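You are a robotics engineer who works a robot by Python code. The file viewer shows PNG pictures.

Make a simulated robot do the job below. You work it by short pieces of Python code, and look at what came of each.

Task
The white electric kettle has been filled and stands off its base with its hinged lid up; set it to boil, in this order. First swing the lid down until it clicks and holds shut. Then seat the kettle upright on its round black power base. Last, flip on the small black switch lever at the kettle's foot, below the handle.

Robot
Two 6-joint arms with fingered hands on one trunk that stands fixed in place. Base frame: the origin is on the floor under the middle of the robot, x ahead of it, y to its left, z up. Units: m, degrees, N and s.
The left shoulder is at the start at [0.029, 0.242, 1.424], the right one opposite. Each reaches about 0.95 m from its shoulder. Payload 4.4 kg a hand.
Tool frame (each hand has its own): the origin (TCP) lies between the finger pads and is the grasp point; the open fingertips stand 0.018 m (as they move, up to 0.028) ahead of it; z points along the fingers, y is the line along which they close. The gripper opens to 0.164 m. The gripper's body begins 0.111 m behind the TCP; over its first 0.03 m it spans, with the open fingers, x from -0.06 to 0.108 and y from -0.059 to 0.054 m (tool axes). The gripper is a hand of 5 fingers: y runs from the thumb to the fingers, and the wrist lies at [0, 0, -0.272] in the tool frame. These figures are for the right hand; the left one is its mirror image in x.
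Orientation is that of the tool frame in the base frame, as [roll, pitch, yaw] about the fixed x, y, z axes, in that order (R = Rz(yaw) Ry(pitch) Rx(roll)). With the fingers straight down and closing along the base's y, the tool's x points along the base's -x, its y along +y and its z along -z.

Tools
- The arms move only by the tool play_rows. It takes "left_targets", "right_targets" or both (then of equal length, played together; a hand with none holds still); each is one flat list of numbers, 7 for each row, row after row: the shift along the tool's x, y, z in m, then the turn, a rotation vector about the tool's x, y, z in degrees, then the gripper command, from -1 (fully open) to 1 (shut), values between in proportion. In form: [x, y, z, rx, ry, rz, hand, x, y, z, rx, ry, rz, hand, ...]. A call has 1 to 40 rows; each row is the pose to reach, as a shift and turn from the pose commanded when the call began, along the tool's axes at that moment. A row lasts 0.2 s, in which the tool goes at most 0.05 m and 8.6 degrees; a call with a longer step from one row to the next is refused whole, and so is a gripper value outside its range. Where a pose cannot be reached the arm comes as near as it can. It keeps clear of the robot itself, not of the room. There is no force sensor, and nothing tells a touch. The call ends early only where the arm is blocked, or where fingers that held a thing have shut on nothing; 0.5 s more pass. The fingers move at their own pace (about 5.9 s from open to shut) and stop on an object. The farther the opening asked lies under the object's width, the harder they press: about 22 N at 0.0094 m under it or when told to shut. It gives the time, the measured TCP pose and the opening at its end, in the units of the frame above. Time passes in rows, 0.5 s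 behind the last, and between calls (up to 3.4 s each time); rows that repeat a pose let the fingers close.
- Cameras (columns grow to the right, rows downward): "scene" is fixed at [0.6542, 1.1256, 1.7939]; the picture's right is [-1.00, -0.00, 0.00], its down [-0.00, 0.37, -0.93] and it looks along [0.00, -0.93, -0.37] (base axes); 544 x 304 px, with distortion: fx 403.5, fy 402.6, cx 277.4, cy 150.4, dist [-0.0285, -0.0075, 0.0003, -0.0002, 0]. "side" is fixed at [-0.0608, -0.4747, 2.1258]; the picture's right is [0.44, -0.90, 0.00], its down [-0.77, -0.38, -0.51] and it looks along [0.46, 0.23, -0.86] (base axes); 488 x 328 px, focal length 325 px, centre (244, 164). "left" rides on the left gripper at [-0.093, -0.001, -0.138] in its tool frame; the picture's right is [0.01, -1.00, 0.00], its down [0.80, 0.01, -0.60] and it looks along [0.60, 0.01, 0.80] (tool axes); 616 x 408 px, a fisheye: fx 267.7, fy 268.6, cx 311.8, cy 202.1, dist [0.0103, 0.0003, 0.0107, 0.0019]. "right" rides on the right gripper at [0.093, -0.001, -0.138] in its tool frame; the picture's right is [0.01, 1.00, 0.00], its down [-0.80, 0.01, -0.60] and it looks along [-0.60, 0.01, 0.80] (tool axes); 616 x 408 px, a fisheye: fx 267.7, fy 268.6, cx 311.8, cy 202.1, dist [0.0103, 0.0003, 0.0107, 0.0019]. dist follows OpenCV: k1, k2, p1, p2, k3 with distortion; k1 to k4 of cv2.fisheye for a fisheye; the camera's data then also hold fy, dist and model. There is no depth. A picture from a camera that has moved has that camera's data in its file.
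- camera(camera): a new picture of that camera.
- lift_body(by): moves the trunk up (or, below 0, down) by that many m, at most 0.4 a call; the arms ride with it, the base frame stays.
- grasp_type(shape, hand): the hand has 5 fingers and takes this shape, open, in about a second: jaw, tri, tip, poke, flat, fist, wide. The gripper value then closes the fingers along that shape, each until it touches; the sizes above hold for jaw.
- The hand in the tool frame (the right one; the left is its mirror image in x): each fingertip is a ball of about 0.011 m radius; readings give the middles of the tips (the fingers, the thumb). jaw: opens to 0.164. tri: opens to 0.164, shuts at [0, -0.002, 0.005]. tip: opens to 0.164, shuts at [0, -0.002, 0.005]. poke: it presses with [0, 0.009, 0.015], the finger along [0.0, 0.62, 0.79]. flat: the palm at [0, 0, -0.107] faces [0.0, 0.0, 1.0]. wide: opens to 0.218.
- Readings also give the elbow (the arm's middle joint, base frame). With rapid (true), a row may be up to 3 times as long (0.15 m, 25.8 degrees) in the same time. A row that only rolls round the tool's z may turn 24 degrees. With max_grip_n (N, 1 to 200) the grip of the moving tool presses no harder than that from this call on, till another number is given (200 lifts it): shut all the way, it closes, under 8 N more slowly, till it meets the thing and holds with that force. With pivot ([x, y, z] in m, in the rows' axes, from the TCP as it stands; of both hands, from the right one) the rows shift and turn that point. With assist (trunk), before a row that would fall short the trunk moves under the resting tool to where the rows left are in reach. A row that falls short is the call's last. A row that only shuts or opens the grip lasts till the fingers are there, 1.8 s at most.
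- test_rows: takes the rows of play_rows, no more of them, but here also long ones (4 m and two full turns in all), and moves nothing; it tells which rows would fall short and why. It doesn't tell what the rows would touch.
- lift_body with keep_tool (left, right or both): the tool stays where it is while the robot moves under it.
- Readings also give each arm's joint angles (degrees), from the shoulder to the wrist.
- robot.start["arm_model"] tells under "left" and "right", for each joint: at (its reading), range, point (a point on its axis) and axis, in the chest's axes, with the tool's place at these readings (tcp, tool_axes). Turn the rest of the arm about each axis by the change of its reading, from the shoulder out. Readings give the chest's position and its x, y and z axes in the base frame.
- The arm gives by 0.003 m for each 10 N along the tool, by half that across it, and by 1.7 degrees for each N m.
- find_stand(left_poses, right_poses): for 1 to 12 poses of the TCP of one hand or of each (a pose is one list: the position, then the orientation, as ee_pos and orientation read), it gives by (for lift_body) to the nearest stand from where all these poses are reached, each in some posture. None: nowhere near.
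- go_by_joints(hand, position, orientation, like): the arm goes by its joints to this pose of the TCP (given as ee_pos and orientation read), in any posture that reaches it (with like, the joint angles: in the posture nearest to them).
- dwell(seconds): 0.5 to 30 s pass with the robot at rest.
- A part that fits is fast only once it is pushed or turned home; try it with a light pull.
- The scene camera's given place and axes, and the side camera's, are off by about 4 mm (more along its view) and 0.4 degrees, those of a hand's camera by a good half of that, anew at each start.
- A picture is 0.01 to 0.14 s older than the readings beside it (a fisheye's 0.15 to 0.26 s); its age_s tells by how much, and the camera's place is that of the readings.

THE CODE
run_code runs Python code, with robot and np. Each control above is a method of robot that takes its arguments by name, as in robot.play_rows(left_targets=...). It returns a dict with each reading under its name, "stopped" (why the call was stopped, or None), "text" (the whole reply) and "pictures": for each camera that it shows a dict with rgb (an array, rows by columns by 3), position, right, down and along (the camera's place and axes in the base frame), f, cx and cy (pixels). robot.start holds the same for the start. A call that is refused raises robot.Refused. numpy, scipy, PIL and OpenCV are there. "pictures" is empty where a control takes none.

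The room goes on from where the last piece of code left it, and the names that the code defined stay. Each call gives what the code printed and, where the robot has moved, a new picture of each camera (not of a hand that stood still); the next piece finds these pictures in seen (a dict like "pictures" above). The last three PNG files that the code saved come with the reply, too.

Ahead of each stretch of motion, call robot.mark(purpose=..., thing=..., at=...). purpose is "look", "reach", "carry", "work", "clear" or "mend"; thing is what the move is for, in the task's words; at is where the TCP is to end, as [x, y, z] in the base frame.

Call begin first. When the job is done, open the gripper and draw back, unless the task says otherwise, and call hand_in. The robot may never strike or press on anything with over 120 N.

Request:
begin()

```text
The code runs in /workdir/runs/start0.
clock: 0.0
left_ee_pos: [0.2811, 0.3352, 1.323]
left_orientation: [179.9, -0.1, -179.9]
left_grip_width: 0.1642
left_shape: jaw
left_fingertips: [[-0.0429, 0.0929, 0.006], [-0.014, 0.0926, 0.006], [0.0135, 0.0927, 0.0062], [0.0425, 0.0926, 0.0065], [0.0, -0.0964, 0.0031]]
left_joint angles: [25.8, 113.1, 0.0, 135.1, -55.7, 91.2, -41.8]
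left_elbow: [0.0426, 0.567, 1.573]
right_ee_pos: [0.2292, -0.8681, 1.3229]
right_orientation: [179.9, -0.1, 180.0]
right_grip_width: 0.1639
right_shape: jaw
right_fingertips: [[0.043, 0.093, 0.0072], [0.0134, 0.0926, 0.007], [-0.0137, 0.0931, 0.0066], [-0.0428, 0.094, 0.0071], [-0.0007, -0.0958, 0.004]]
right_joint angles: [33.5, 96.5, 0.0, 27.0, -115.8, 111.3, 30.3]
right_elbow: [0.094, -0.5808, 1.4939]
trunk travel left (down, up): [-0.674, 0.068]
chest position: [0.0044, -0.0041, 1.4216]
chest axes: [[1.0, -0.0004, -0.0039], [0.0004, 1.0, 0.0021], [0.0039, -0.0022, 1.0]]
at 0 s; pictures: scene, right, left, side
```

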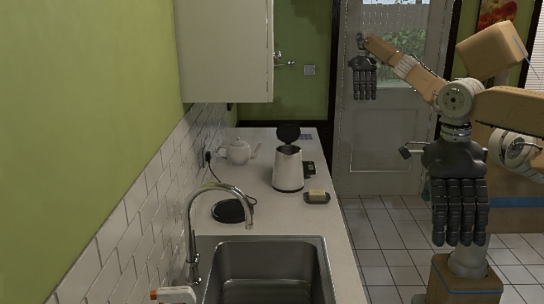

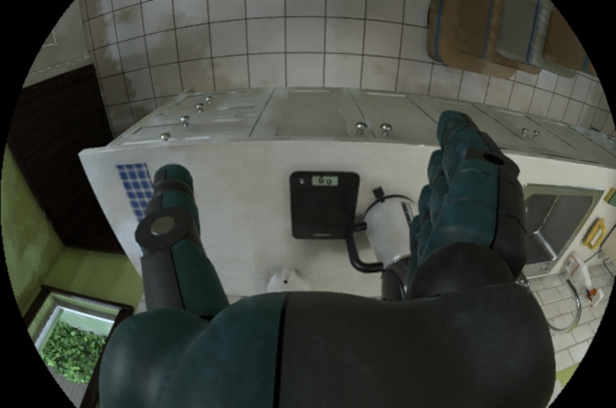

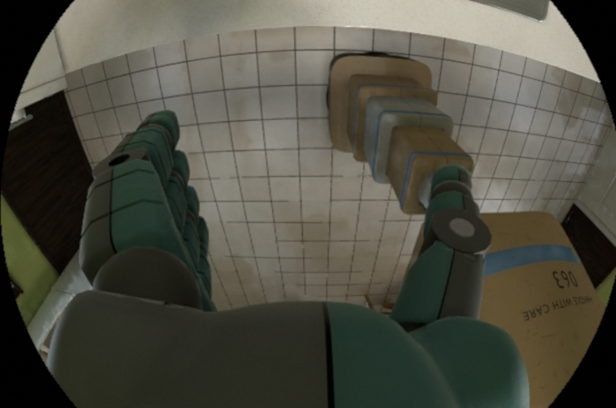

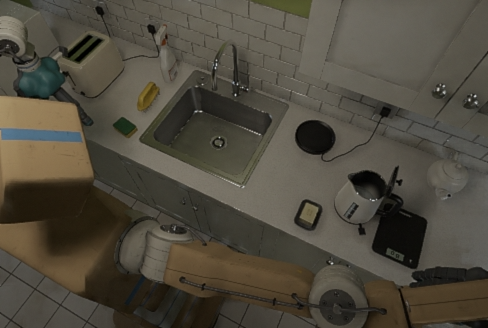

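```python
from PIL import Image
import cv2, json
S=robot.start
print(S.keys())
for k,v in S.items():
    if k not in('pictures','text'): print(k,v)
for c,p in S['pictures'].items():
    print(c,{k:(v if k!='rgb' else v.shape) for k,v in p.items()})
def crop(p,box,s,name):
    im=Image.fromarray(p['rgb']).crop(box); im=im.resize((im.width*s,im.height*s),Image.BICUBIC); im.save(name)
P0=S['pictures']
crop(P0['scene'],(195,105,345,235),7,'a.png')
crop(P0['side'],(280,100,470,280),6,'b.png')
crop(P0['right'],(270,150,450,310),6,'c.png')
```

```text
dict_keys(['stopped', 'text', 'clock', 'left_ee_pos', 'left_orientation', 'left_grip_width', 'left_shape', 'left_fingertips', 'left_joint angles', 'left_elbow', 'right_ee_pos', 'right_orientation', 'right_grip_width', 'right_shape', 'right_fingertips', 'right_joint angles', 'right_elbow', 'trunk travel left (down, up)', 'chest position', 'chest axes', 'pictures', 'arm_model'])
stopped None
clock 0.0
left_ee_pos [0.2811, 0.3352, 1.323]
left_orientation [179.9, -0.1, -179.9]
left_grip_width 0.1642
left_shape jaw
left_fingertips [[-0.0429, 0.0929, 0.006], [-0.014, 0.0926, 0.006], [0.0135, 0.0927, 0.0062], [0.0425, 0.0926, 0.0065], [0.0, -0.0964, 0.0031]]
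left_joint angles [25.8, 113.1, 0.0, 135.1, -55.7, 91.2, -41.8]
left_elbow [0.0426, 0.567, 1.573]
right_ee_pos [0.2292, -0.8681, 1.3229]
right_orientation [179.9, -0.1, 180.0]
right_grip_width 0.1639
right_shape jaw
right_fingertips [[0.043, 0.093, 0.0072], [0.0134, 0.0926, 0.007], [-0.0137, 0.0931, 0.0066], [-0.0428, 0.094, 0.0071], [-0.0007, -0.0958, 0.004]]
right_joint angles [33.5, 96.5, 0.0, 27.0, -115.8, 111.3, 30.3]
right_elbow [0.094, -0.5808, 1.4939]
trunk travel left (down, up) [-0.674, 0.068]
chest position [0.0044, -0.0041, 1.4216]
chest axes [[1.0, -0.0004, -0.0039], [0.0004, 1.0, 0.0021], [0.0039, -0.0022, 1.0]]
arm_model {'left': {'at': [25.82, 113.11, 0.0, 135.14, -55.68, 91.15, -41.84], 'range': [[-66.0, 170.0], [-23.0, 147.0], [0.0, 0.0], [2.0, 144.0], [-164.0, 164.0], [-115.0, 115.0], [-172.0, 172.0]], 'point': [[0.016, 0.1735, 0.0007], [0.0252, 0.2448, 0.0026], [0.0203, 0.3428, 0.043], [0.0367, 0.5675, 0.1501], [0.125, 0.507, 0.1702], [0.2729, 0.3417, 0.1759], [0.2732, 0.3415, 0.1209]], 'axis': [[0.0008, -0.956, -0.2935], [0.899, -0.1278, 0.4189], [0.0, 0.0, 0.0], [0.4355, 0.3613, -0.8245], [-0.6667, 0.7449, -0.0257], [0.7451, 0.667, 0.0021], [-0.0053, 0.0028, 1.0]], 'slides': [False, False, False, False, False, False, False], 'tcp': [0.2744, 0.3409, -0.0961], 'tool_axes': [[-1.0, 0.0001, -0.0053], [0.0001, 1.0, -0.0028], [0.0053, -0.0028, -1.0]]}, 'right': {'at': [33.5, 96.49, 0.0, 26.97, -115.77, 111.34, 30.31], 'range': [[-66.0, 170.0], [-23.0, 147.0], [0.0, 0.0], [2.0, 144.0], [-164.0, 164.0], [-115.0, 115.0], [-172.0, 172.0]], 'point': [[0.0159, -0.1674, 0.0015], [0.0277, -0.2383, 0.005], [0.0385, -0.3427, 0.0204], [0.0894, -0.5812, 0.0726], [0.1169, -0.6833, 0.0986], [0.2209, -0.8615, 0.1805], [0.2212, -0.8617, 0.1255]], 'axis': [[-0.0008, -0.9547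, 0.2976], [-0.8324, -0.1642, -0.5293], [0.0, 0.0, 0.0], [-0.5447, 0.0665, 0.836], [0.4685, -0.8026, 0.3692], [0.8632, 0.5048, 0.0022], [0.0048, -0.0038, -1.0]], 'slides': [False, False, False, False, False, False, False], 'tcp': [0.2222, -0.8625, -0.0914], 'tool_axes': [[-1.0, -0.0002, -0.0048], [-0.0002, 1.0, -0.0038], [0.0048, -0.0038, -1.0]]}}
scene {'position': array([0.6542, 1.1256, 1.7939]), 'right': array([-1.    , -0.0032,  0.    ]), 'down': array([-0.0012,  0.3692, -0.9293]), 'along': array([ 0.0029, -0.9293, -0.3692]), 'f': 403.5, 'cx': 277.4, 'cy': 150.4, 'fy': 402.6, 'dist': array([-0.0285, -0.0075,  0.0003, -0.0002,  0.    ]), 'model': 'radial', 'age_s': 0.017, 'rgb': (304, 544, 3)}
right {'position': array([ 0.1362, -0.8679,  1.4624]), 'right': array([-1.120e-02,  9.999e-01,  2.000e-04]), 'down': array([0.8016, 0.009 , 0.5977]), 'along': array([ 0.5977,  0.0068, -0.8016]), 'f': 267.7, 'cx': 311.8, 'cy': 202.1, 'fy': 268.6, 'dist': array([0.0103, 0.0003, 0.0107, 0.0019]), 'model': 'fisheye', 'age_s': 0.19, 'rgb': (408, 616, 3)}
left {'position': array([0.3757, 0.3343, 1.462 ]), 'right': array([-1.410e-02, -9.999e-01, -8.000e-04]), 'down': array([-0.7998,  0.0108,  0.6003]), 'along': array([-0.6002,  0.0092, -0.7998]), 'f': 267.7, 'cx': 311.8, 'cy': 202.1, 'fy': 268.6, 'dist': array([0.0103, 0.0003, 0.0107, 0.0019]), 'model': 'fisheye', 'age_s': 0.258, 'rgb': (408, 616, 3)}
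side {'position': array([-0.0608, -0.4747,  2.1258]), 'right': array([ 0.4435, -0.8963,  0.    ]), 'down': array([-0.7718, -0.3819, -0.5084]), 'along': array([ 0.4556,  0.2254, -0.8611]), 'f': 325.1, 'cx': 244.0, 'cy': 164.0, 'age_s': 0.035, 'rgb': (328, 488, 3)}
at 0 s; pictures: a.png, b.png, c.png
```

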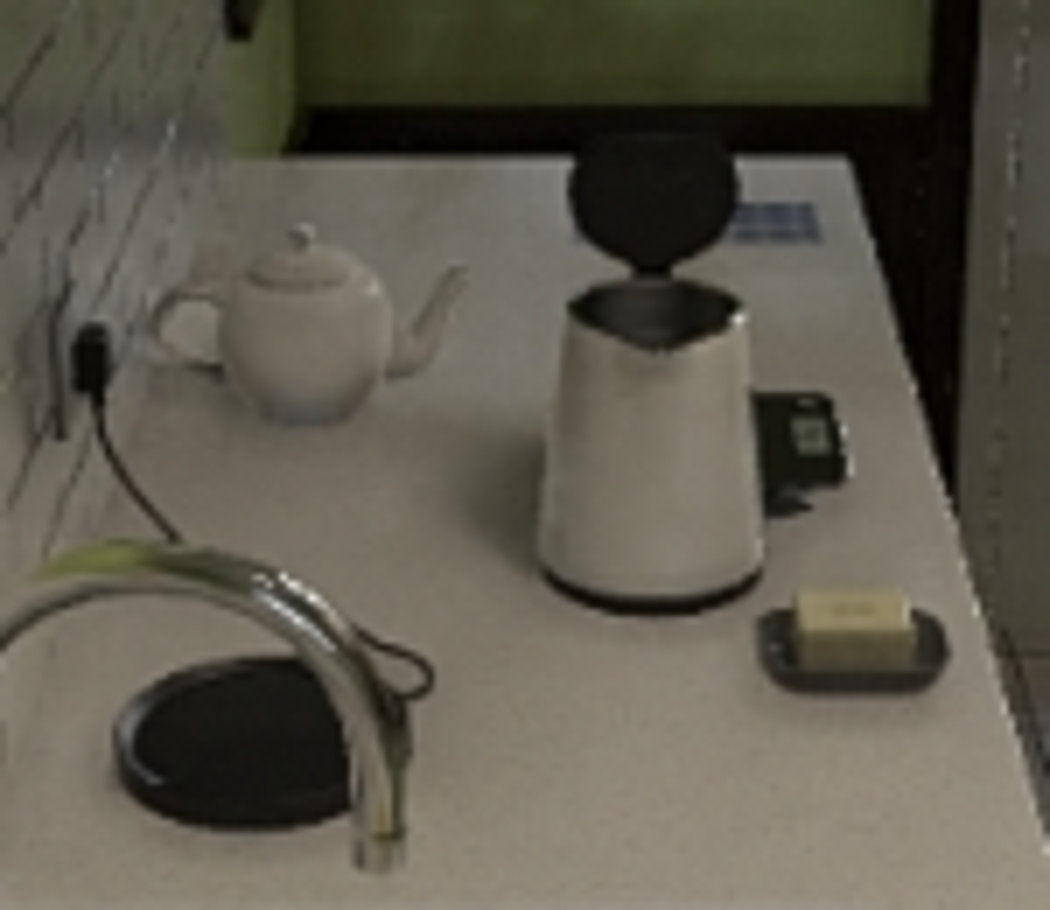

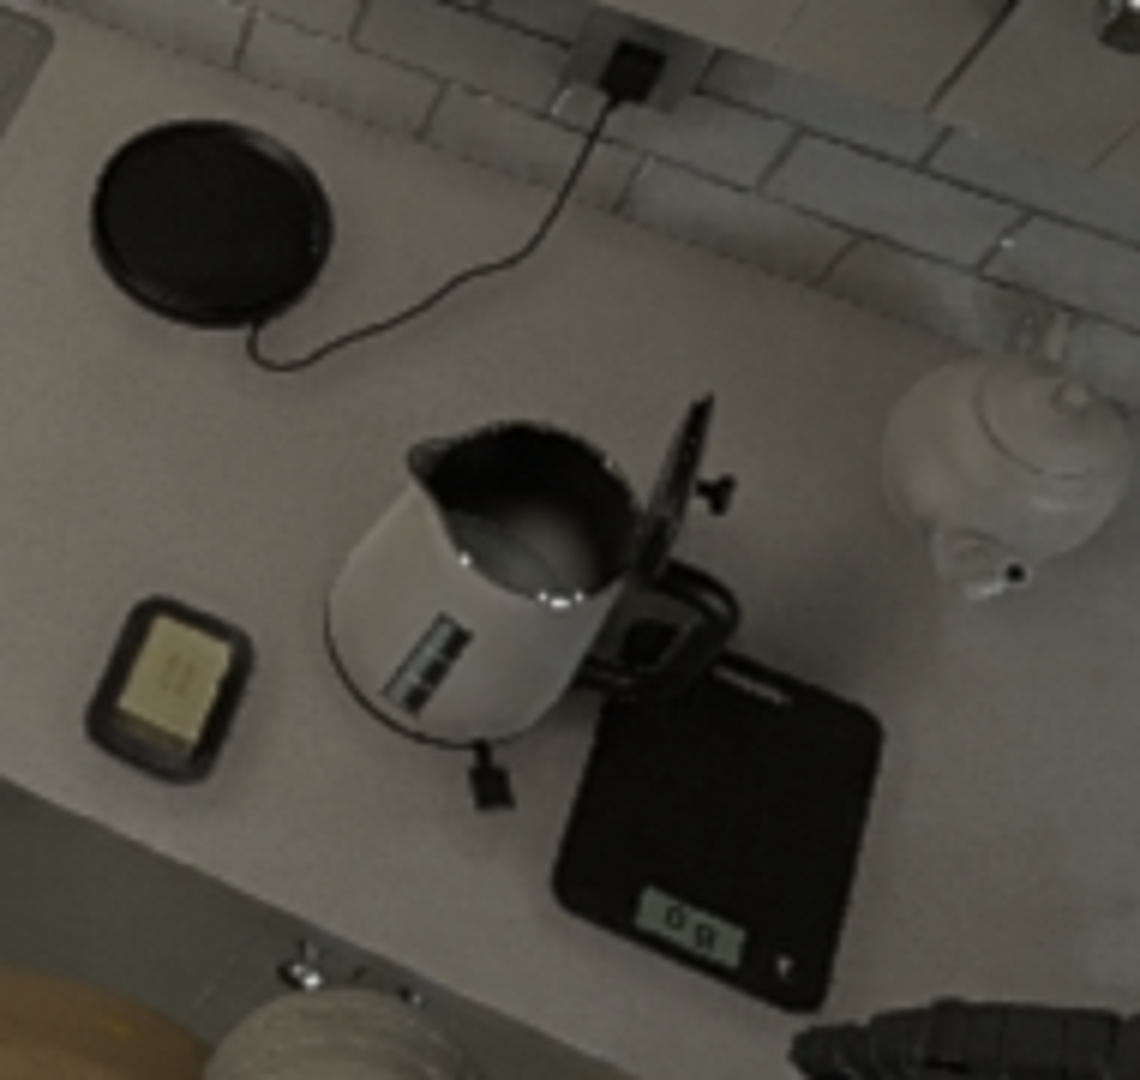

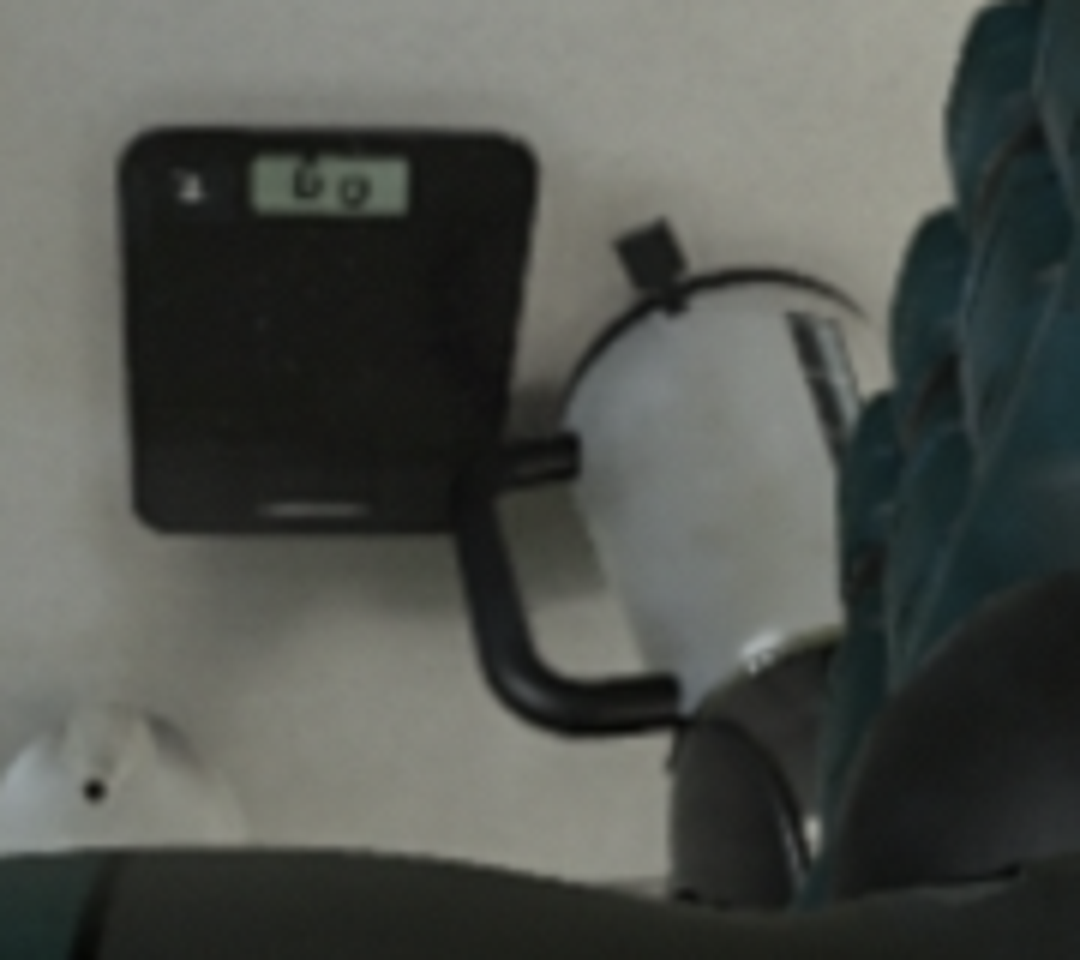

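```python
from scipy.spatial.transform import Rotation as Rot
from scipy.optimize import least_squares
from PIL import ImageDraw
np.set_printoptions(precision=4,suppress=True,linewidth=160)
def Kmat(p): return np.array([[p['f'],0,p['cx']],[0,p.get('fy',p['f']),p['cy']],[0,0,1.]])
def Rcam(p): return np.array([p['right'],p['down'],p['along']])
def ray(p,u,v):
    pt=np.array([[[u,v]]],float); m=p.get('model')
    if m=='fisheye': n=cv2.fisheye.undistortPoints(pt,Kmat(p),np.array(p['dist'],float))[0,0]
    elif m=='radial': n=cv2.undistortPoints(pt,Kmat(p),np.array(p['dist'],float))[0,0]
    else: n=np.array([(u-p['cx'])/p['f'],(v-p['cy'])/p['f']])
    d=Rcam(p).T@np.array([n[0],n[1],1.]); return np.array(p['position'],float),d/np.linalg.norm(d)
def proj(p,X):
    X=np.atleast_2d(np.array(X,float)); c=(X-p['position'])@Rcam(p).T; m=p.get('model')
    if m=='fisheye':
        r=np.hypot(c[:,0],c[:,1])+1e-12; th=np.arctan2(r,c[:,2]); k=p['dist']
        td=th*(1+k[0]*th**2+k[1]*th**4+k[2]*th**6+k[3]*th**8)
        return np.c_[p['cx']+p['f']*td*c[:,0]/r,p['cy']+p['fy']*td*c[:,1]/r]
    if m=='radial': return cv2.projectPoints(c,np.zeros(3),np.zeros(3),Kmat(p),np.array(p['dist'],float))[0][:,0]
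    return np.c_[p['cx']+p['f']*c[:,0]/c[:,2],p['cy']+p['f']*c[:,1]/c[:,2]]
def tri(*obs):
    A=np.zeros((3,3));b=np.zeros(3);rs=[]
    for p,u,v in obs:
        o,d=ray(p,u,v);M=np.eye(3)-np.outer(d,d);A+=M;b+=M@o;rs.append((o,M))
    X=np.linalg.solve(A,b); return X,[round(float(np.linalg.norm(M@(X-o))),4) for o,M in rs]
def onz(p,u,v,z):
    o,d=ray(p,u,v); return o+d*(z-o[2])/d[2]
def un(box,s,x,y): return (box[0]+(x+.5)/s-.5, box[1]+(y+.5)/s-.5)
A=lambda x,y:(P0['scene'],*un((195,105),7,x,y))
B=lambda x,y:(P0['side'],*un((280,100),6,x,y))
C=lambda x,y:(P0['right'],*un((270,150),6,x,y))
print('spout',tri(A(660,350),B(413,452)))
print('switch',tri(A(790,503),B(490,785),C(650,255)))
print('soap',tri(A(853,607),B(178,675)))
print('teapot knob',tri(A(303,236),B(1070,395)))
print('teapot spout',tri(A(458,270),B(1015,572),C(94,790)))
print('base',tri(A(262,735),B(212,218)))
print('display',tri(A(812,436),B(690,927),C(330,186)))
print('lid top',tri(A(655,122),B(705,440)))
print('handle low root',tri(B(585,678),C(578,455)))
print('handle up corner',tri(B(728,603),C(520,700)))
print('handle low corner',tri(B(650,695),C(475,470)))
```

```text
spout (array([ 0.607 , -0.5627,  1.1023]), [0.0009, 0.0009])
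switch (array([ 0.5078, -0.697 ,  0.9264]), [0.0039, 0.0037, 0.0043])
soap (array([ 0.4814, -0.4893,  0.953 ]), [0.0029, 0.0029])
teapot knob (array([ 0.8739, -0.9341,  1.0446]), [0.0022, 0.0022])
teapot spout (array([ 0.7521, -0.9359,  1.0129]), [0.0056, 0.0029, 0.0028])
base (array([ 0.8525, -0.3822,  0.9213]), [0.0007, 0.0007])
display (array([ 0.4802, -0.833 ,  0.9185]), [0.0049, 0.0028, 0.0025])
lid top (array([ 0.6087, -0.6902,  1.2163]), [0.0008, 0.0008])
handle low root (array([ 0.5921, -0.7229,  0.9513]), [0.0011, 0.0011])
handle up corner (array([ 0.6095, -0.761 ,  1.072 ]), [0.0005, 0.0005])
handle low corner (array([ 0.6038, -0.7656,  0.9457]), [0.0005, 0.0005])
at 0 s; pictures: none, as the robot has not moved
```

```python
def avg(cam,n=6):
    ps=[robot.camera(camera=cam)['pictures'][cam] for i in range(n)]
    p=dict(ps[-1]); p['rgb']=np.mean([q['rgb'].astype(float) for q in ps],0); return p
def view(p,box,s,name,g=0.6,curves=(),pts=()):
    a=np.clip(255*(np.array(p['rgb'],float)/255)**g,0,255).astype(np.uint8)
    im=Image.fromarray(a).crop(box); im=im.resize((int(im.width*s),int(im.height*s)),Image.BICUBIC); d=ImageDraw.Draw(im)
    T=lambda X:[( (u-box[0]+.5)*s-.5,(v-box[1]+.5)*s-.5) for u,v in proj(p,X)]
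    for c in curves: d.line(T(c),fill=(255,0,0),width=1)
    for X in pts:
        for x,y in T(X): d.ellipse((x-3,y-3,x+3,y+3),outline=(0,255,0))
    im.save(name)
PA={c:avg(c) for c in('scene','side','right')}
view(PA['scene'],(260,115,330,200),12,'a.png')
view(PA['side'],(325,155,415,245),12,'b.png')
view(PA['right'],(335,175,425,305),8,'c.png')
```

```text
at 0 s; pictures: a.png, b.png, c.png
```

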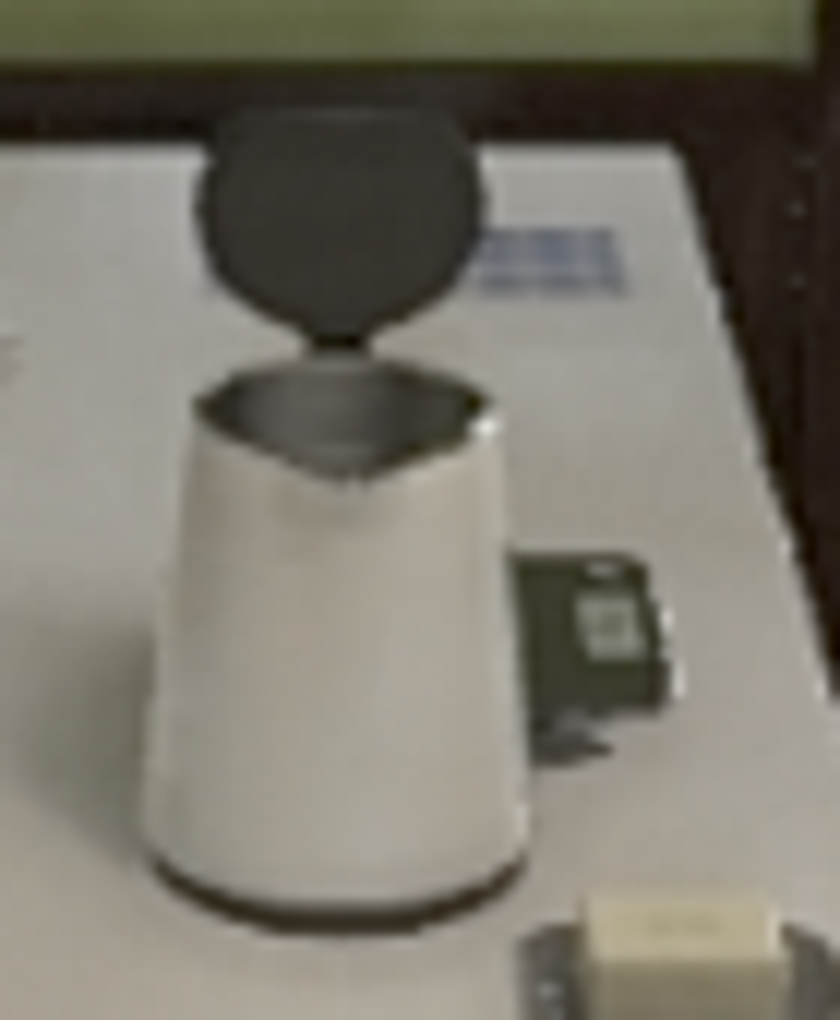

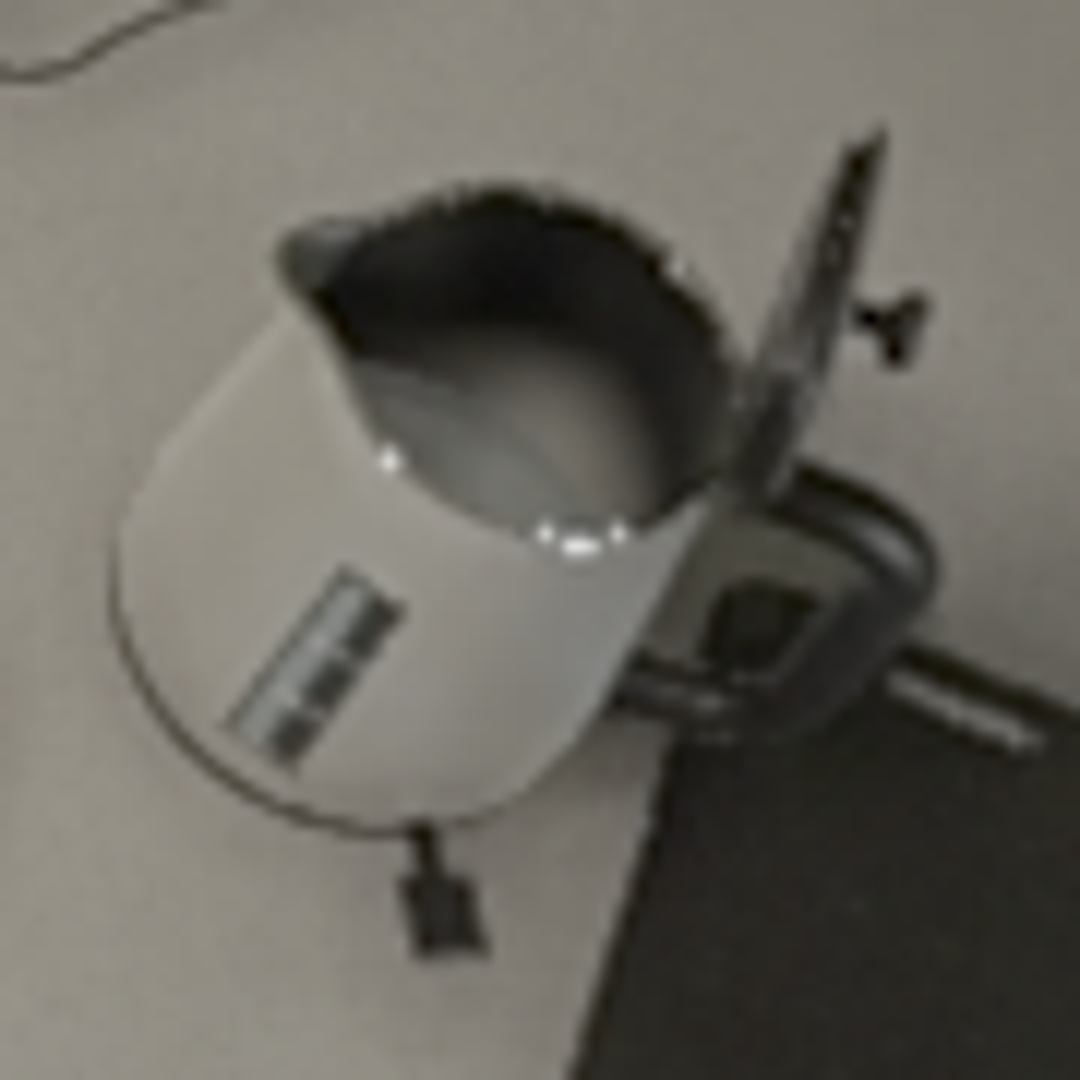

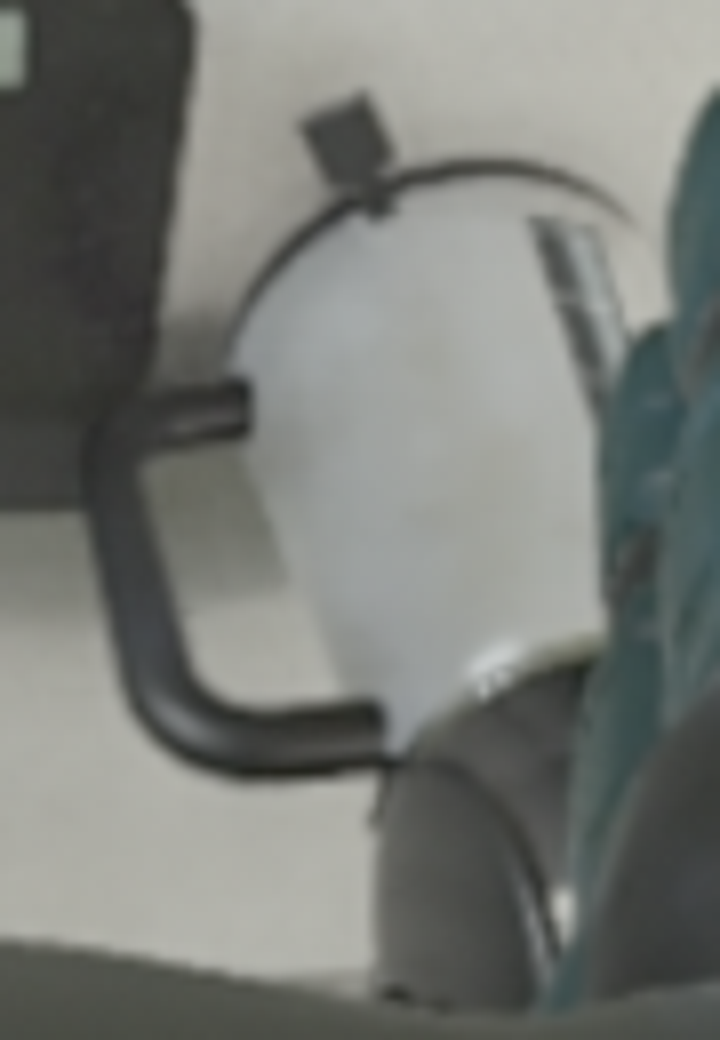

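```python
A=lambda x,y:(PA['scene'],*un((260,115),12,x,y))
B=lambda x,y:(PA['side'],*un((325,155),12,x,y))
C=lambda x,y:(PA['right'],*un((335,175),8,x,y))
def circ(c,r,n=72): 
    t=np.linspace(0,2*np.pi,n); return np.c_[c[0]+r*np.cos(t),c[1]+r*np.sin(t),np.full(n,c[2])]
def fitc(obs,x0,fixz=None):
    def res(x):
        z=x[2] if fixz is None else fixz
        out=[]
        for p,u,v in obs:
            q=proj(p,circ([x[0],x[1],z],x[3],1500)); d=np.hypot(q[:,0]-u,q[:,1]-v).min()
            X=onz(p,u,v,z); out.append(d*np.sign(np.hypot(X[0]-x[0],X[1]-x[1])-x[3]))
        return out
    r=least_squares(res,x0,diff_step=1e-3); return r.x,np.round(r.fun,2)
foot=[A(160,880),A(230,918),A(340,936),A(450,917),A(520,875),B(112,600),B(150,720),B(250,806),B(370,836),C(235,325),C(300,230),C(480,158),C(580,178)]
print('foot',fitc(foot,[.61,-.64,.9,.075]))
rim=[A(193,405),A(502,405),A(260,365),A(420,362),B(500,183),B(620,215),B(700,295),B(580,548),B(480,528),B(670,520),C(490,675),C(590,645),C(430,715)]
print('rim',fitc(rim,[.61,-.64,1.1,.057]))
print('hinge',tri(A(340,345),B(745,440),C(385,790)))
print('knob',onz(*B(905,330),1.16))
print('lid left',tri(A(196,205),B(880,135)))
print('switch corners',tri(B(418,958),C(365,92)),tri(B(488,950),C(298,122)),tri(B(420,822),C(380,212)))
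print('handle up root',tri(B(790,480),C(385,732)))
view(PA['scene'],(203,190,263,232),16,'a.png',g=.5)
view(PA['side'],(288,112,342,165),18,'b.png',g=.5)
view(PA['scene'],(150,0,380,260),4,'c.png',g=.7)
```

```text
foot (array([ 0.6044, -0.642 ,  0.9117,  0.0827]), array([ 0.34,  0.14,  0.08, -0.65, -1.47, -0.15,  0.45,  0.06, -0.85, -0.43,  0.49,  0.86,  0.21]))
rim (array([ 0.6052, -0.6422,  1.0963,  0.0604]), array([ 0.83,  0.11,  0.81,  0.7 ,  0.06, -0.17, -1.06, -0.13,  0.07, -0.79,  0.44, -0.39,  0.65]))
hinge (array([ 0.606 , -0.7033,  1.1004]), [0.0049, 0.0026, 0.0027])
knob [ 0.6185 -0.7199  1.16  ]
lid left (array([ 0.669 , -0.6965,  1.1683]), [0.0025, 0.0025])
switch corners (array([ 0.4945, -0.6931,  0.9141]), [0.001, 0.001]) (array([ 0.5077, -0.7127,  0.9122]), [0.0013, 0.0013]) (array([ 0.5392, -0.6808,  0.9155]), [0.0005, 0.0005])
handle up root (array([ 0.5902, -0.7112,  1.0977]), [0.0083, 0.0083])
at 0 s; pictures: a.png, b.png, c.png
```

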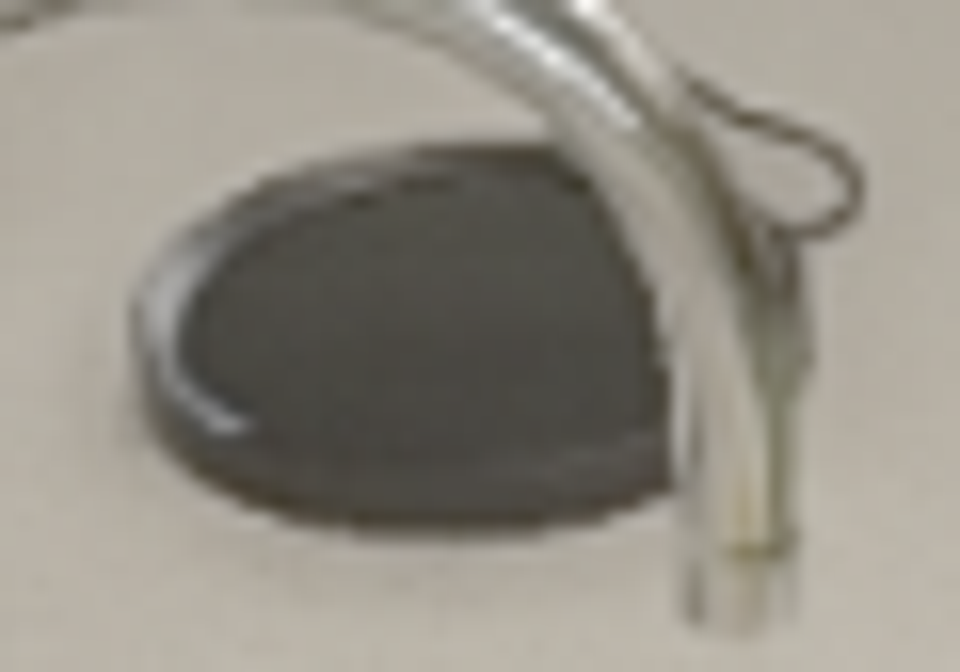

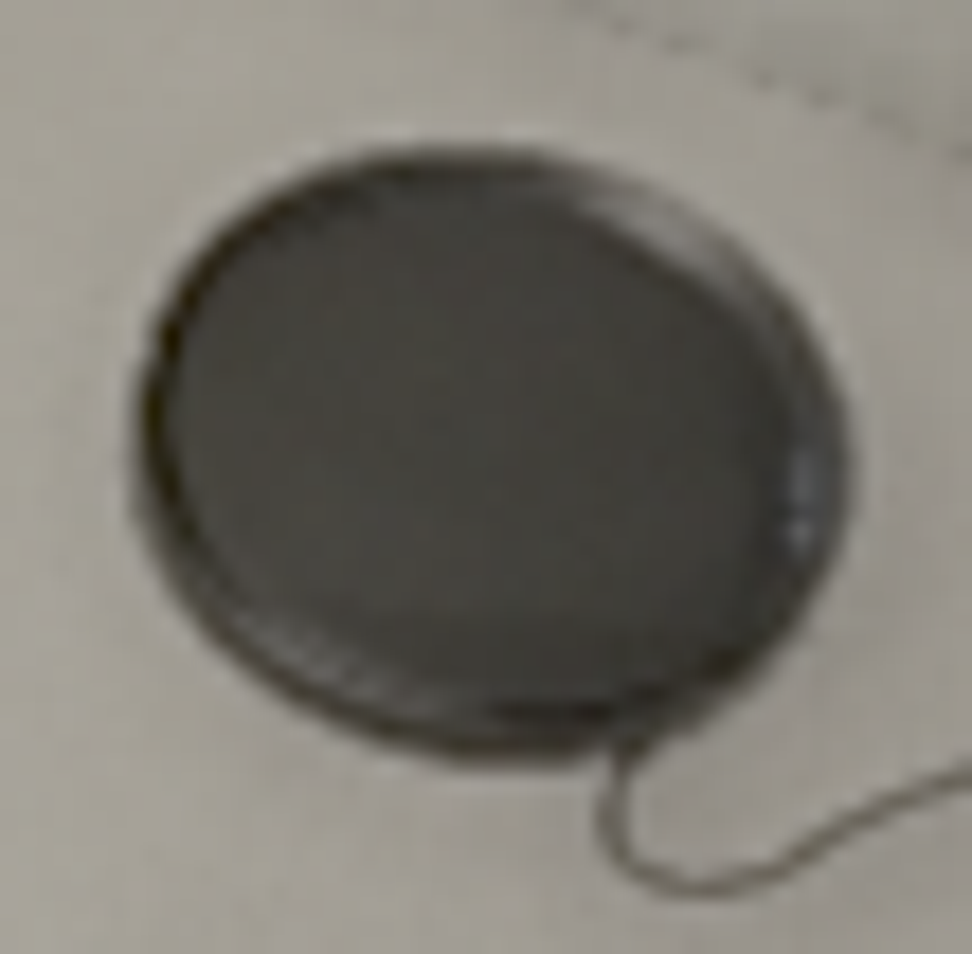

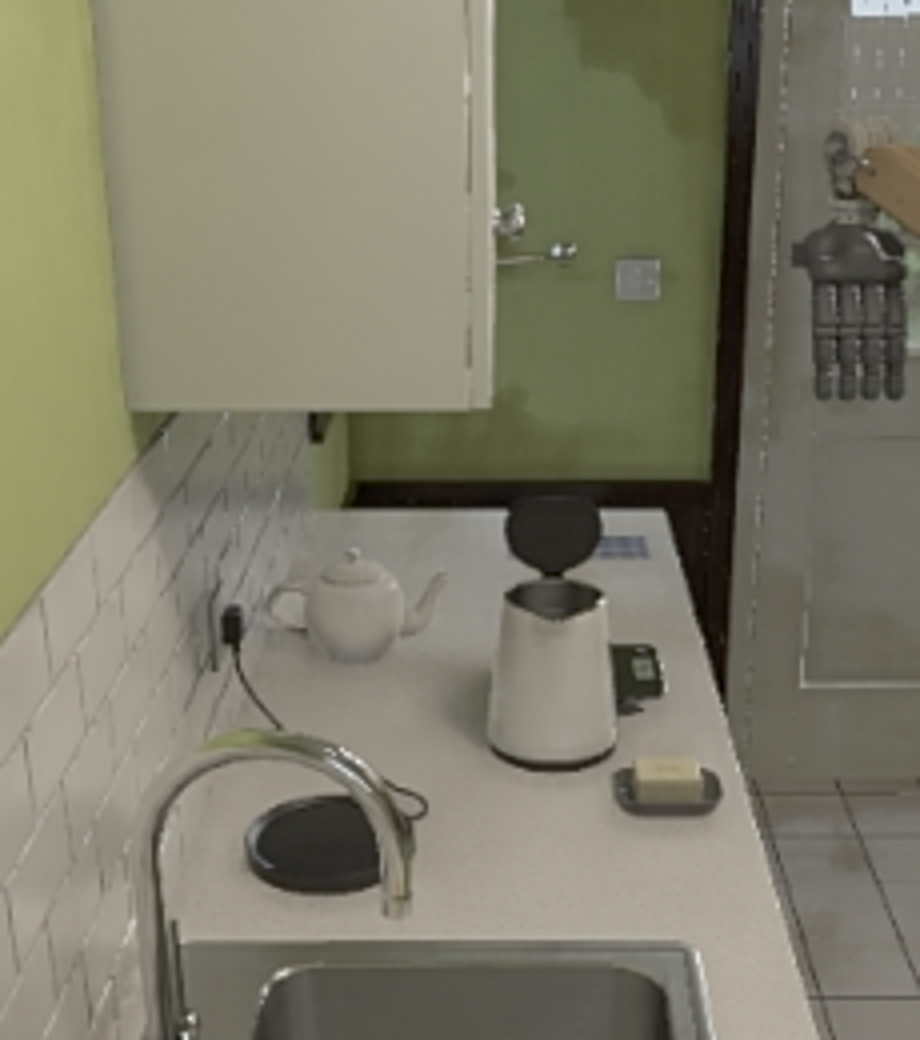

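```python
A2=lambda x,y:(PA['scene'],*un((203,190),16,x,y))
B2=lambda x,y:(PA['side'],*un((288,112),18,x,y))
top=[A2(130,325),A2(190,225),A2(300,167),A2(470,140),B2(460,143),B2(300,183),B2(170,310),B2(640,180),B2(780,285),B2(850,450)]
print('base top',fitc(top,[.85,-.38,.92,.09]))
bot=[A2(200,480),A2(300,522),A2(440,540),A2(600,522),B2(210,640),B2(350,738),B2(500,772),B2(720,705),B2(150,550)]
print('base bottom',fitc(bot,[.85,-.38,.90,.09]))
inner=[A2(183,340),A2(225,258),A2(330,208),A2(470,186),B2(450,200),B2(300,232),B2(185,380),B2(620,228),B2(730,305),B2(778,450)]
print('base inner',fitc(inner,[.85,-.38,.92,.08]))
print('cord',tri(A2(855,185),B2(690,888)))
print('cab corner',tri((PA['scene'],272.5,102),(PA['side'],299,75)))
print('sink corner',tri((PA['scene'],324.5,236),(PA['side'],244,187)))
view(PA['side'],(200,0,488,220),4,'a.png')
kc=np.array([.605,-.642])
cs=[circ([*kc,.905],.078),circ([*kc,.917],.082),circ([*kc,1.096],.060)]
view(PA['side'],(325,155,415,245),12,'b.png',curves=cs)
view(PA['right'],(335,175,425,305),8,'c.png',curves=cs)
```

```text
base top (array([ 0.8545, -0.3822,  0.9289,  0.0867]), array([ 0.43,  0.25,  0.34,  0.14, -0.17, -0.3 ,  0.12, -0.22, -0.37, -0.16]))
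base bottom (array([ 0.8499, -0.3809,  0.9096,  0.0893]), array([ 0.19, -0.02, -0.09, -0.13, -0.06,  0.19,  0.28, -0.27, -0.13]))
base inner (array([ 0.8533, -0.3791,  0.9235,  0.0747]), array([ 0.21,  0.46,  0.17, -0.03, -0.61, -0.24,  0.29, -0.04,  0.26, -0.44]))
cord (array([ 0.7542, -0.4702,  0.9139]), [0.0013, 0.0013])
cab corner (array([ 0.6742, -0.2991,  1.4149]), [0.0031, 0.0031])
sink corner (array([ 0.479 , -0.2047,  0.9095]), [0.0037, 0.0037])
at 0 s; pictures: a.png, b.png, c.png
```

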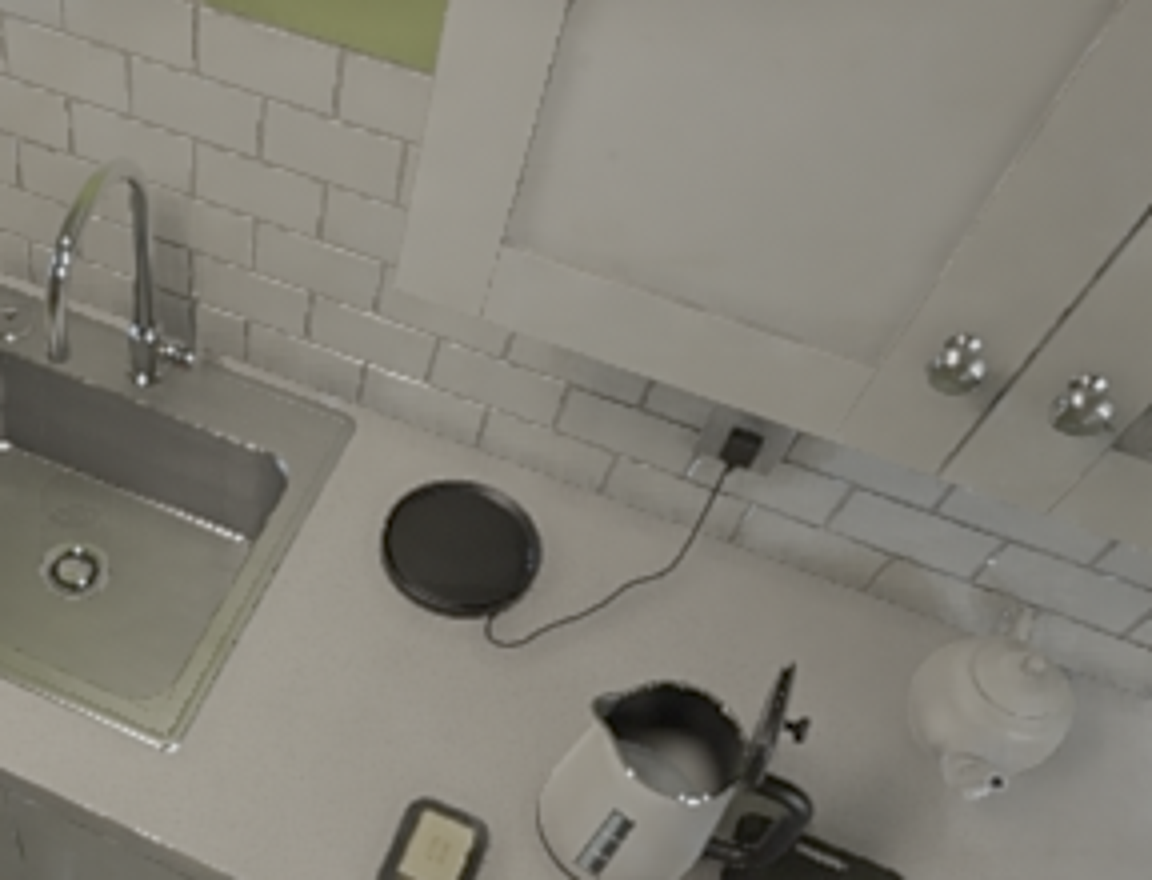

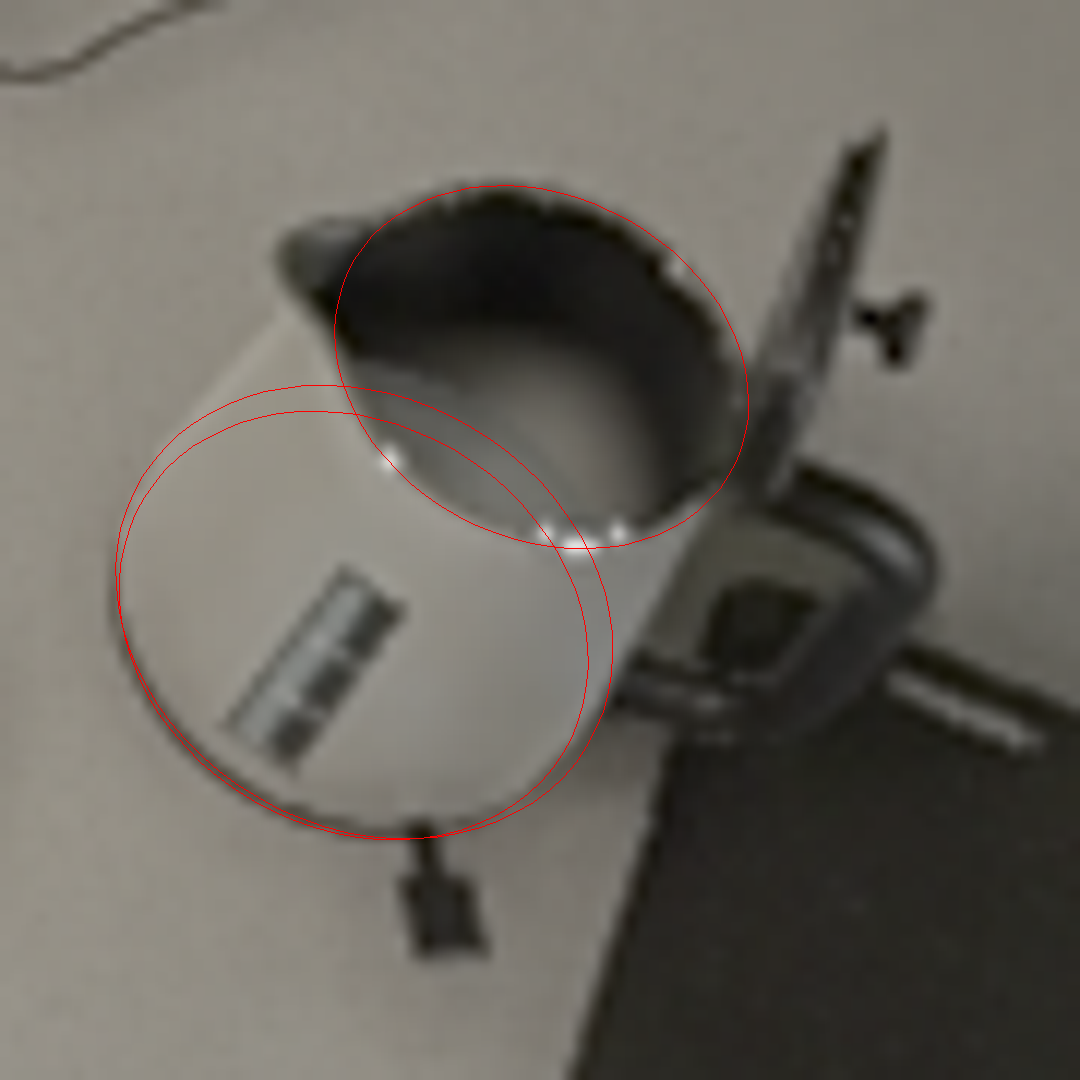

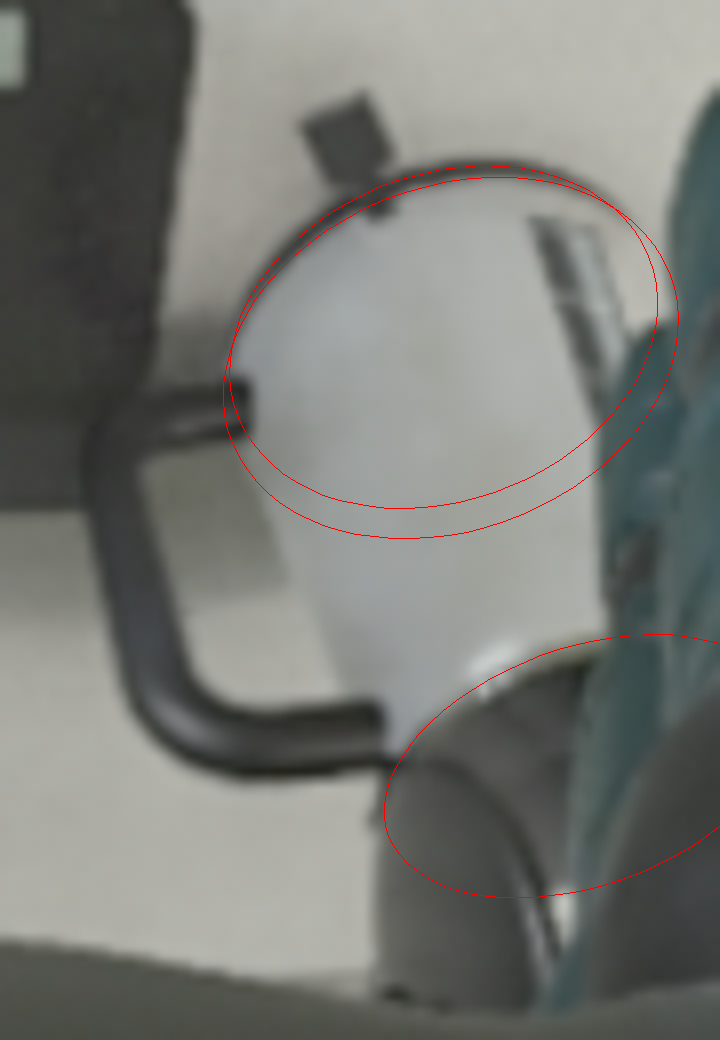

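```python
AM=S['arm_model']['right']
def fk(q,chest=None,axes=None):
    chest=np.array(S['chest position'] if chest is None else chest); Rc=np.array(S['chest axes'] if axes is None else axes).T
    R=np.eye(3);t=np.zeros(3);pts=[]
    for i in range(7):
        p=np.array(AM['point'][i]);a=np.array(AM['axis'][i]); pts.append(R@p+t)
        if np.linalg.norm(a)<.5: continue
        Ri=Rot.from_rotvec(a/np.linalg.norm(a)*np.radians(q[i]-AM['at'][i])).as_matrix()
        t=R@(p-Ri@p)+t; R=R@Ri
    return Rc@(R@np.array(AM['tcp'])+t)+chest, Rc@R@np.array(AM['tool_axes']).T, np.array(pts)@Rc.T+chest
idx=[0,1,3,4,5,6]; lo=np.array(AM['range'])[idx,0]; hi=np.array(AM['range'])[idx,1]
def ik(p,R,q0,dz=0):
    ch=np.array(S['chest position'])+[0,0,dz]
    def full(x): q=np.zeros(7);q[idx]=x;return q
    def res(x):
        P,Q,_=fk(full(x),ch); return np.r_[P-p,.3*Rot.from_matrix(Q@R.T).as_rotvec()]
    r=least_squares(res,np.clip(np.array(q0)[idx],lo+.01,hi-.01),bounds=(lo,hi)); q=full(r.x)
    return q,np.linalg.norm(r.fun),fk(q,ch)[2]
def ori(yaw,down,roll=0):
    # fingers toward azimuth yaw, 'down' degrees under level; roll 0: thumb on the right, camera beneath
    R0=np.diag([-1.,1,-1])
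    return Rot.from_euler('z',yaw,degrees=True).as_matrix()@Rot.from_euler('y',-(90-down),degrees=True).as_matrix()@R0@Rot.from_euler('z',roll,degrees=True).as_matrix()
for dz in(0,-.12,-.22):
    q=S['right_joint angles'];print('dz',dz)
    for n,p,R in[('lid0',[.595,-.75,1.2],ori(0,45)),('lid1',[.595,-.62,1.12],ori(0,45)),('pre',[.50,-.57,1.11],ori(-35,28)),('grasp',[.615,-.649,1.035],ori(-35,28)),('base',[.865,-.385,1.055],ori(-15,28)),('base-25',[.865,-.385,1.055],ori(-25,28)),('switch',[.77,-.46,.95],ori(0,40))]:
        q,e,pts=ik(np.array(p),R,q,dz); print(n,q.round(0),round(e,4),'elbow',pts[3].round(2),'wrist',pts[5].round(2))
view(PA['scene'],(390,110,510,255),7,'a.png')
view(PA['side'],(0,30,110,140),8,'b.png')
view(PA['side'],(390,250,488,328),9,'c.png')
```

```text
dz 0
lid0 [ 22.  74.   0.  55. -91.  59.  58.] 0.0 elbow [ 0.13 -0.58  1.35] wrist [ 0.4  -0.75  1.39]
lid1 [   7.   69.    0.   84. -108.   49.   85.] 0.0 elbow [ 0.08 -0.57  1.3 ] wrist [ 0.4  -0.62  1.31]
pre [ -11.   67.    0.  120. -164.   63.  159.] 0.0427 elbow [ 0.   -0.57  1.28] wrist [ 0.31 -0.46  1.28]
grasp [   7.   49.    0.   83. -164.   42.  133.] 0.0392 elbow [ 0.09 -0.51  1.2 ] wrist [ 0.41 -0.55  1.19]
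base [  47.   22.    0.   39. -164.   26.   99.] 0.0411 elbow [ 0.32 -0.33  1.23] wrist [ 0.64 -0.37  1.18]
base-25 [  65.   21.    0.    2. -164.   10.  101.] 0.0724 elbow [ 0.37 -0.3   1.33] wrist [ 0.66 -0.36  1.18]
switch [  55.   29.    0.    2. -104.   25.   27.] 0.0334 elbow [ 0.34 -0.36  1.29] wrist [ 0.59 -0.48  1.11]
dz -0.12
lid0 [ 33.  80.   0.  54. -94.  71.  62.] 0.0 elbow [ 0.14 -0.58  1.29] wrist [ 0.4  -0.75  1.39]
lid1 [ 10.  83.   0.  87. -98.  54.  90.] 0.0 elbow [ 0.08 -0.59  1.26] wrist [ 0.4  -0.62  1.31]
pre [  -9.   82.    0.  129. -162.   73.  172.] 0.0046 elbow [ 0.03 -0.59  1.25] wrist [ 0.31 -0.43  1.24]
grasp [   8.   58.    0.   97. -164.   57.  141.] 0.012 elbow [ 0.09 -0.54  1.12] wrist [ 0.42 -0.52  1.17]
base [  47.   27.    0.   60. -164.   48.  103.] 0.0406 elbow [ 0.31 -0.36  1.12] wrist [ 0.63 -0.37  1.19]
base-25 [  49.   28.    0.   57. -164.   50.  108.] 0.082 elbow [ 0.32 -0.36  1.13] wrist [ 0.64 -0.38  1.2 ]
switch [  33.   35.    0.   67. -144.   52.   86.] 0.0 elbow [ 0.24 -0.42  1.08] wrist [ 0.56 -0.46  1.12]
dz -0.22
lid0 [  53.   80.    0.   45. -105.   84.   60.] 0.0 elbow [ 0.18 -0.56  1.23] wrist [ 0.4  -0.75  1.39]
lid1 [ 19.  89.   0.  85. -92.  63.  91.] 0.0 elbow [ 0.09 -0.59  1.21] wrist [ 0.4  -0.62  1.31]
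pre [   4.   95.    0.  128. -145.   79.  172.] 0.0253 elbow [ 0.06 -0.6   1.24] wrist [ 0.33 -0.41  1.24]
grasp [  13.   67.    0.  102. -157.   66.  144.] 0.0 elbow [ 0.11 -0.57  1.08] wrist [ 0.42 -0.51  1.16]
base [  53.   30.    0.   66. -164.   60.  105.] 0.0341 elbow [ 0.33 -0.37  1.06] wrist [ 0.63 -0.36  1.19]
base-25 [  54.   31.    0.   64. -164.   62.  110.] 0.0753 elbow [ 0.33 -0.37  1.07] wrist [ 0.63 -0.37  1.2 ]
switch [  37.   40.    0.   75. -142.   64.   91.] 0.0 elbow [ 0.25 -0.45  1.02] wrist [ 0.56 -0.46  1.12]
at 0 s; pictures: a.png, b.png, c.png
```

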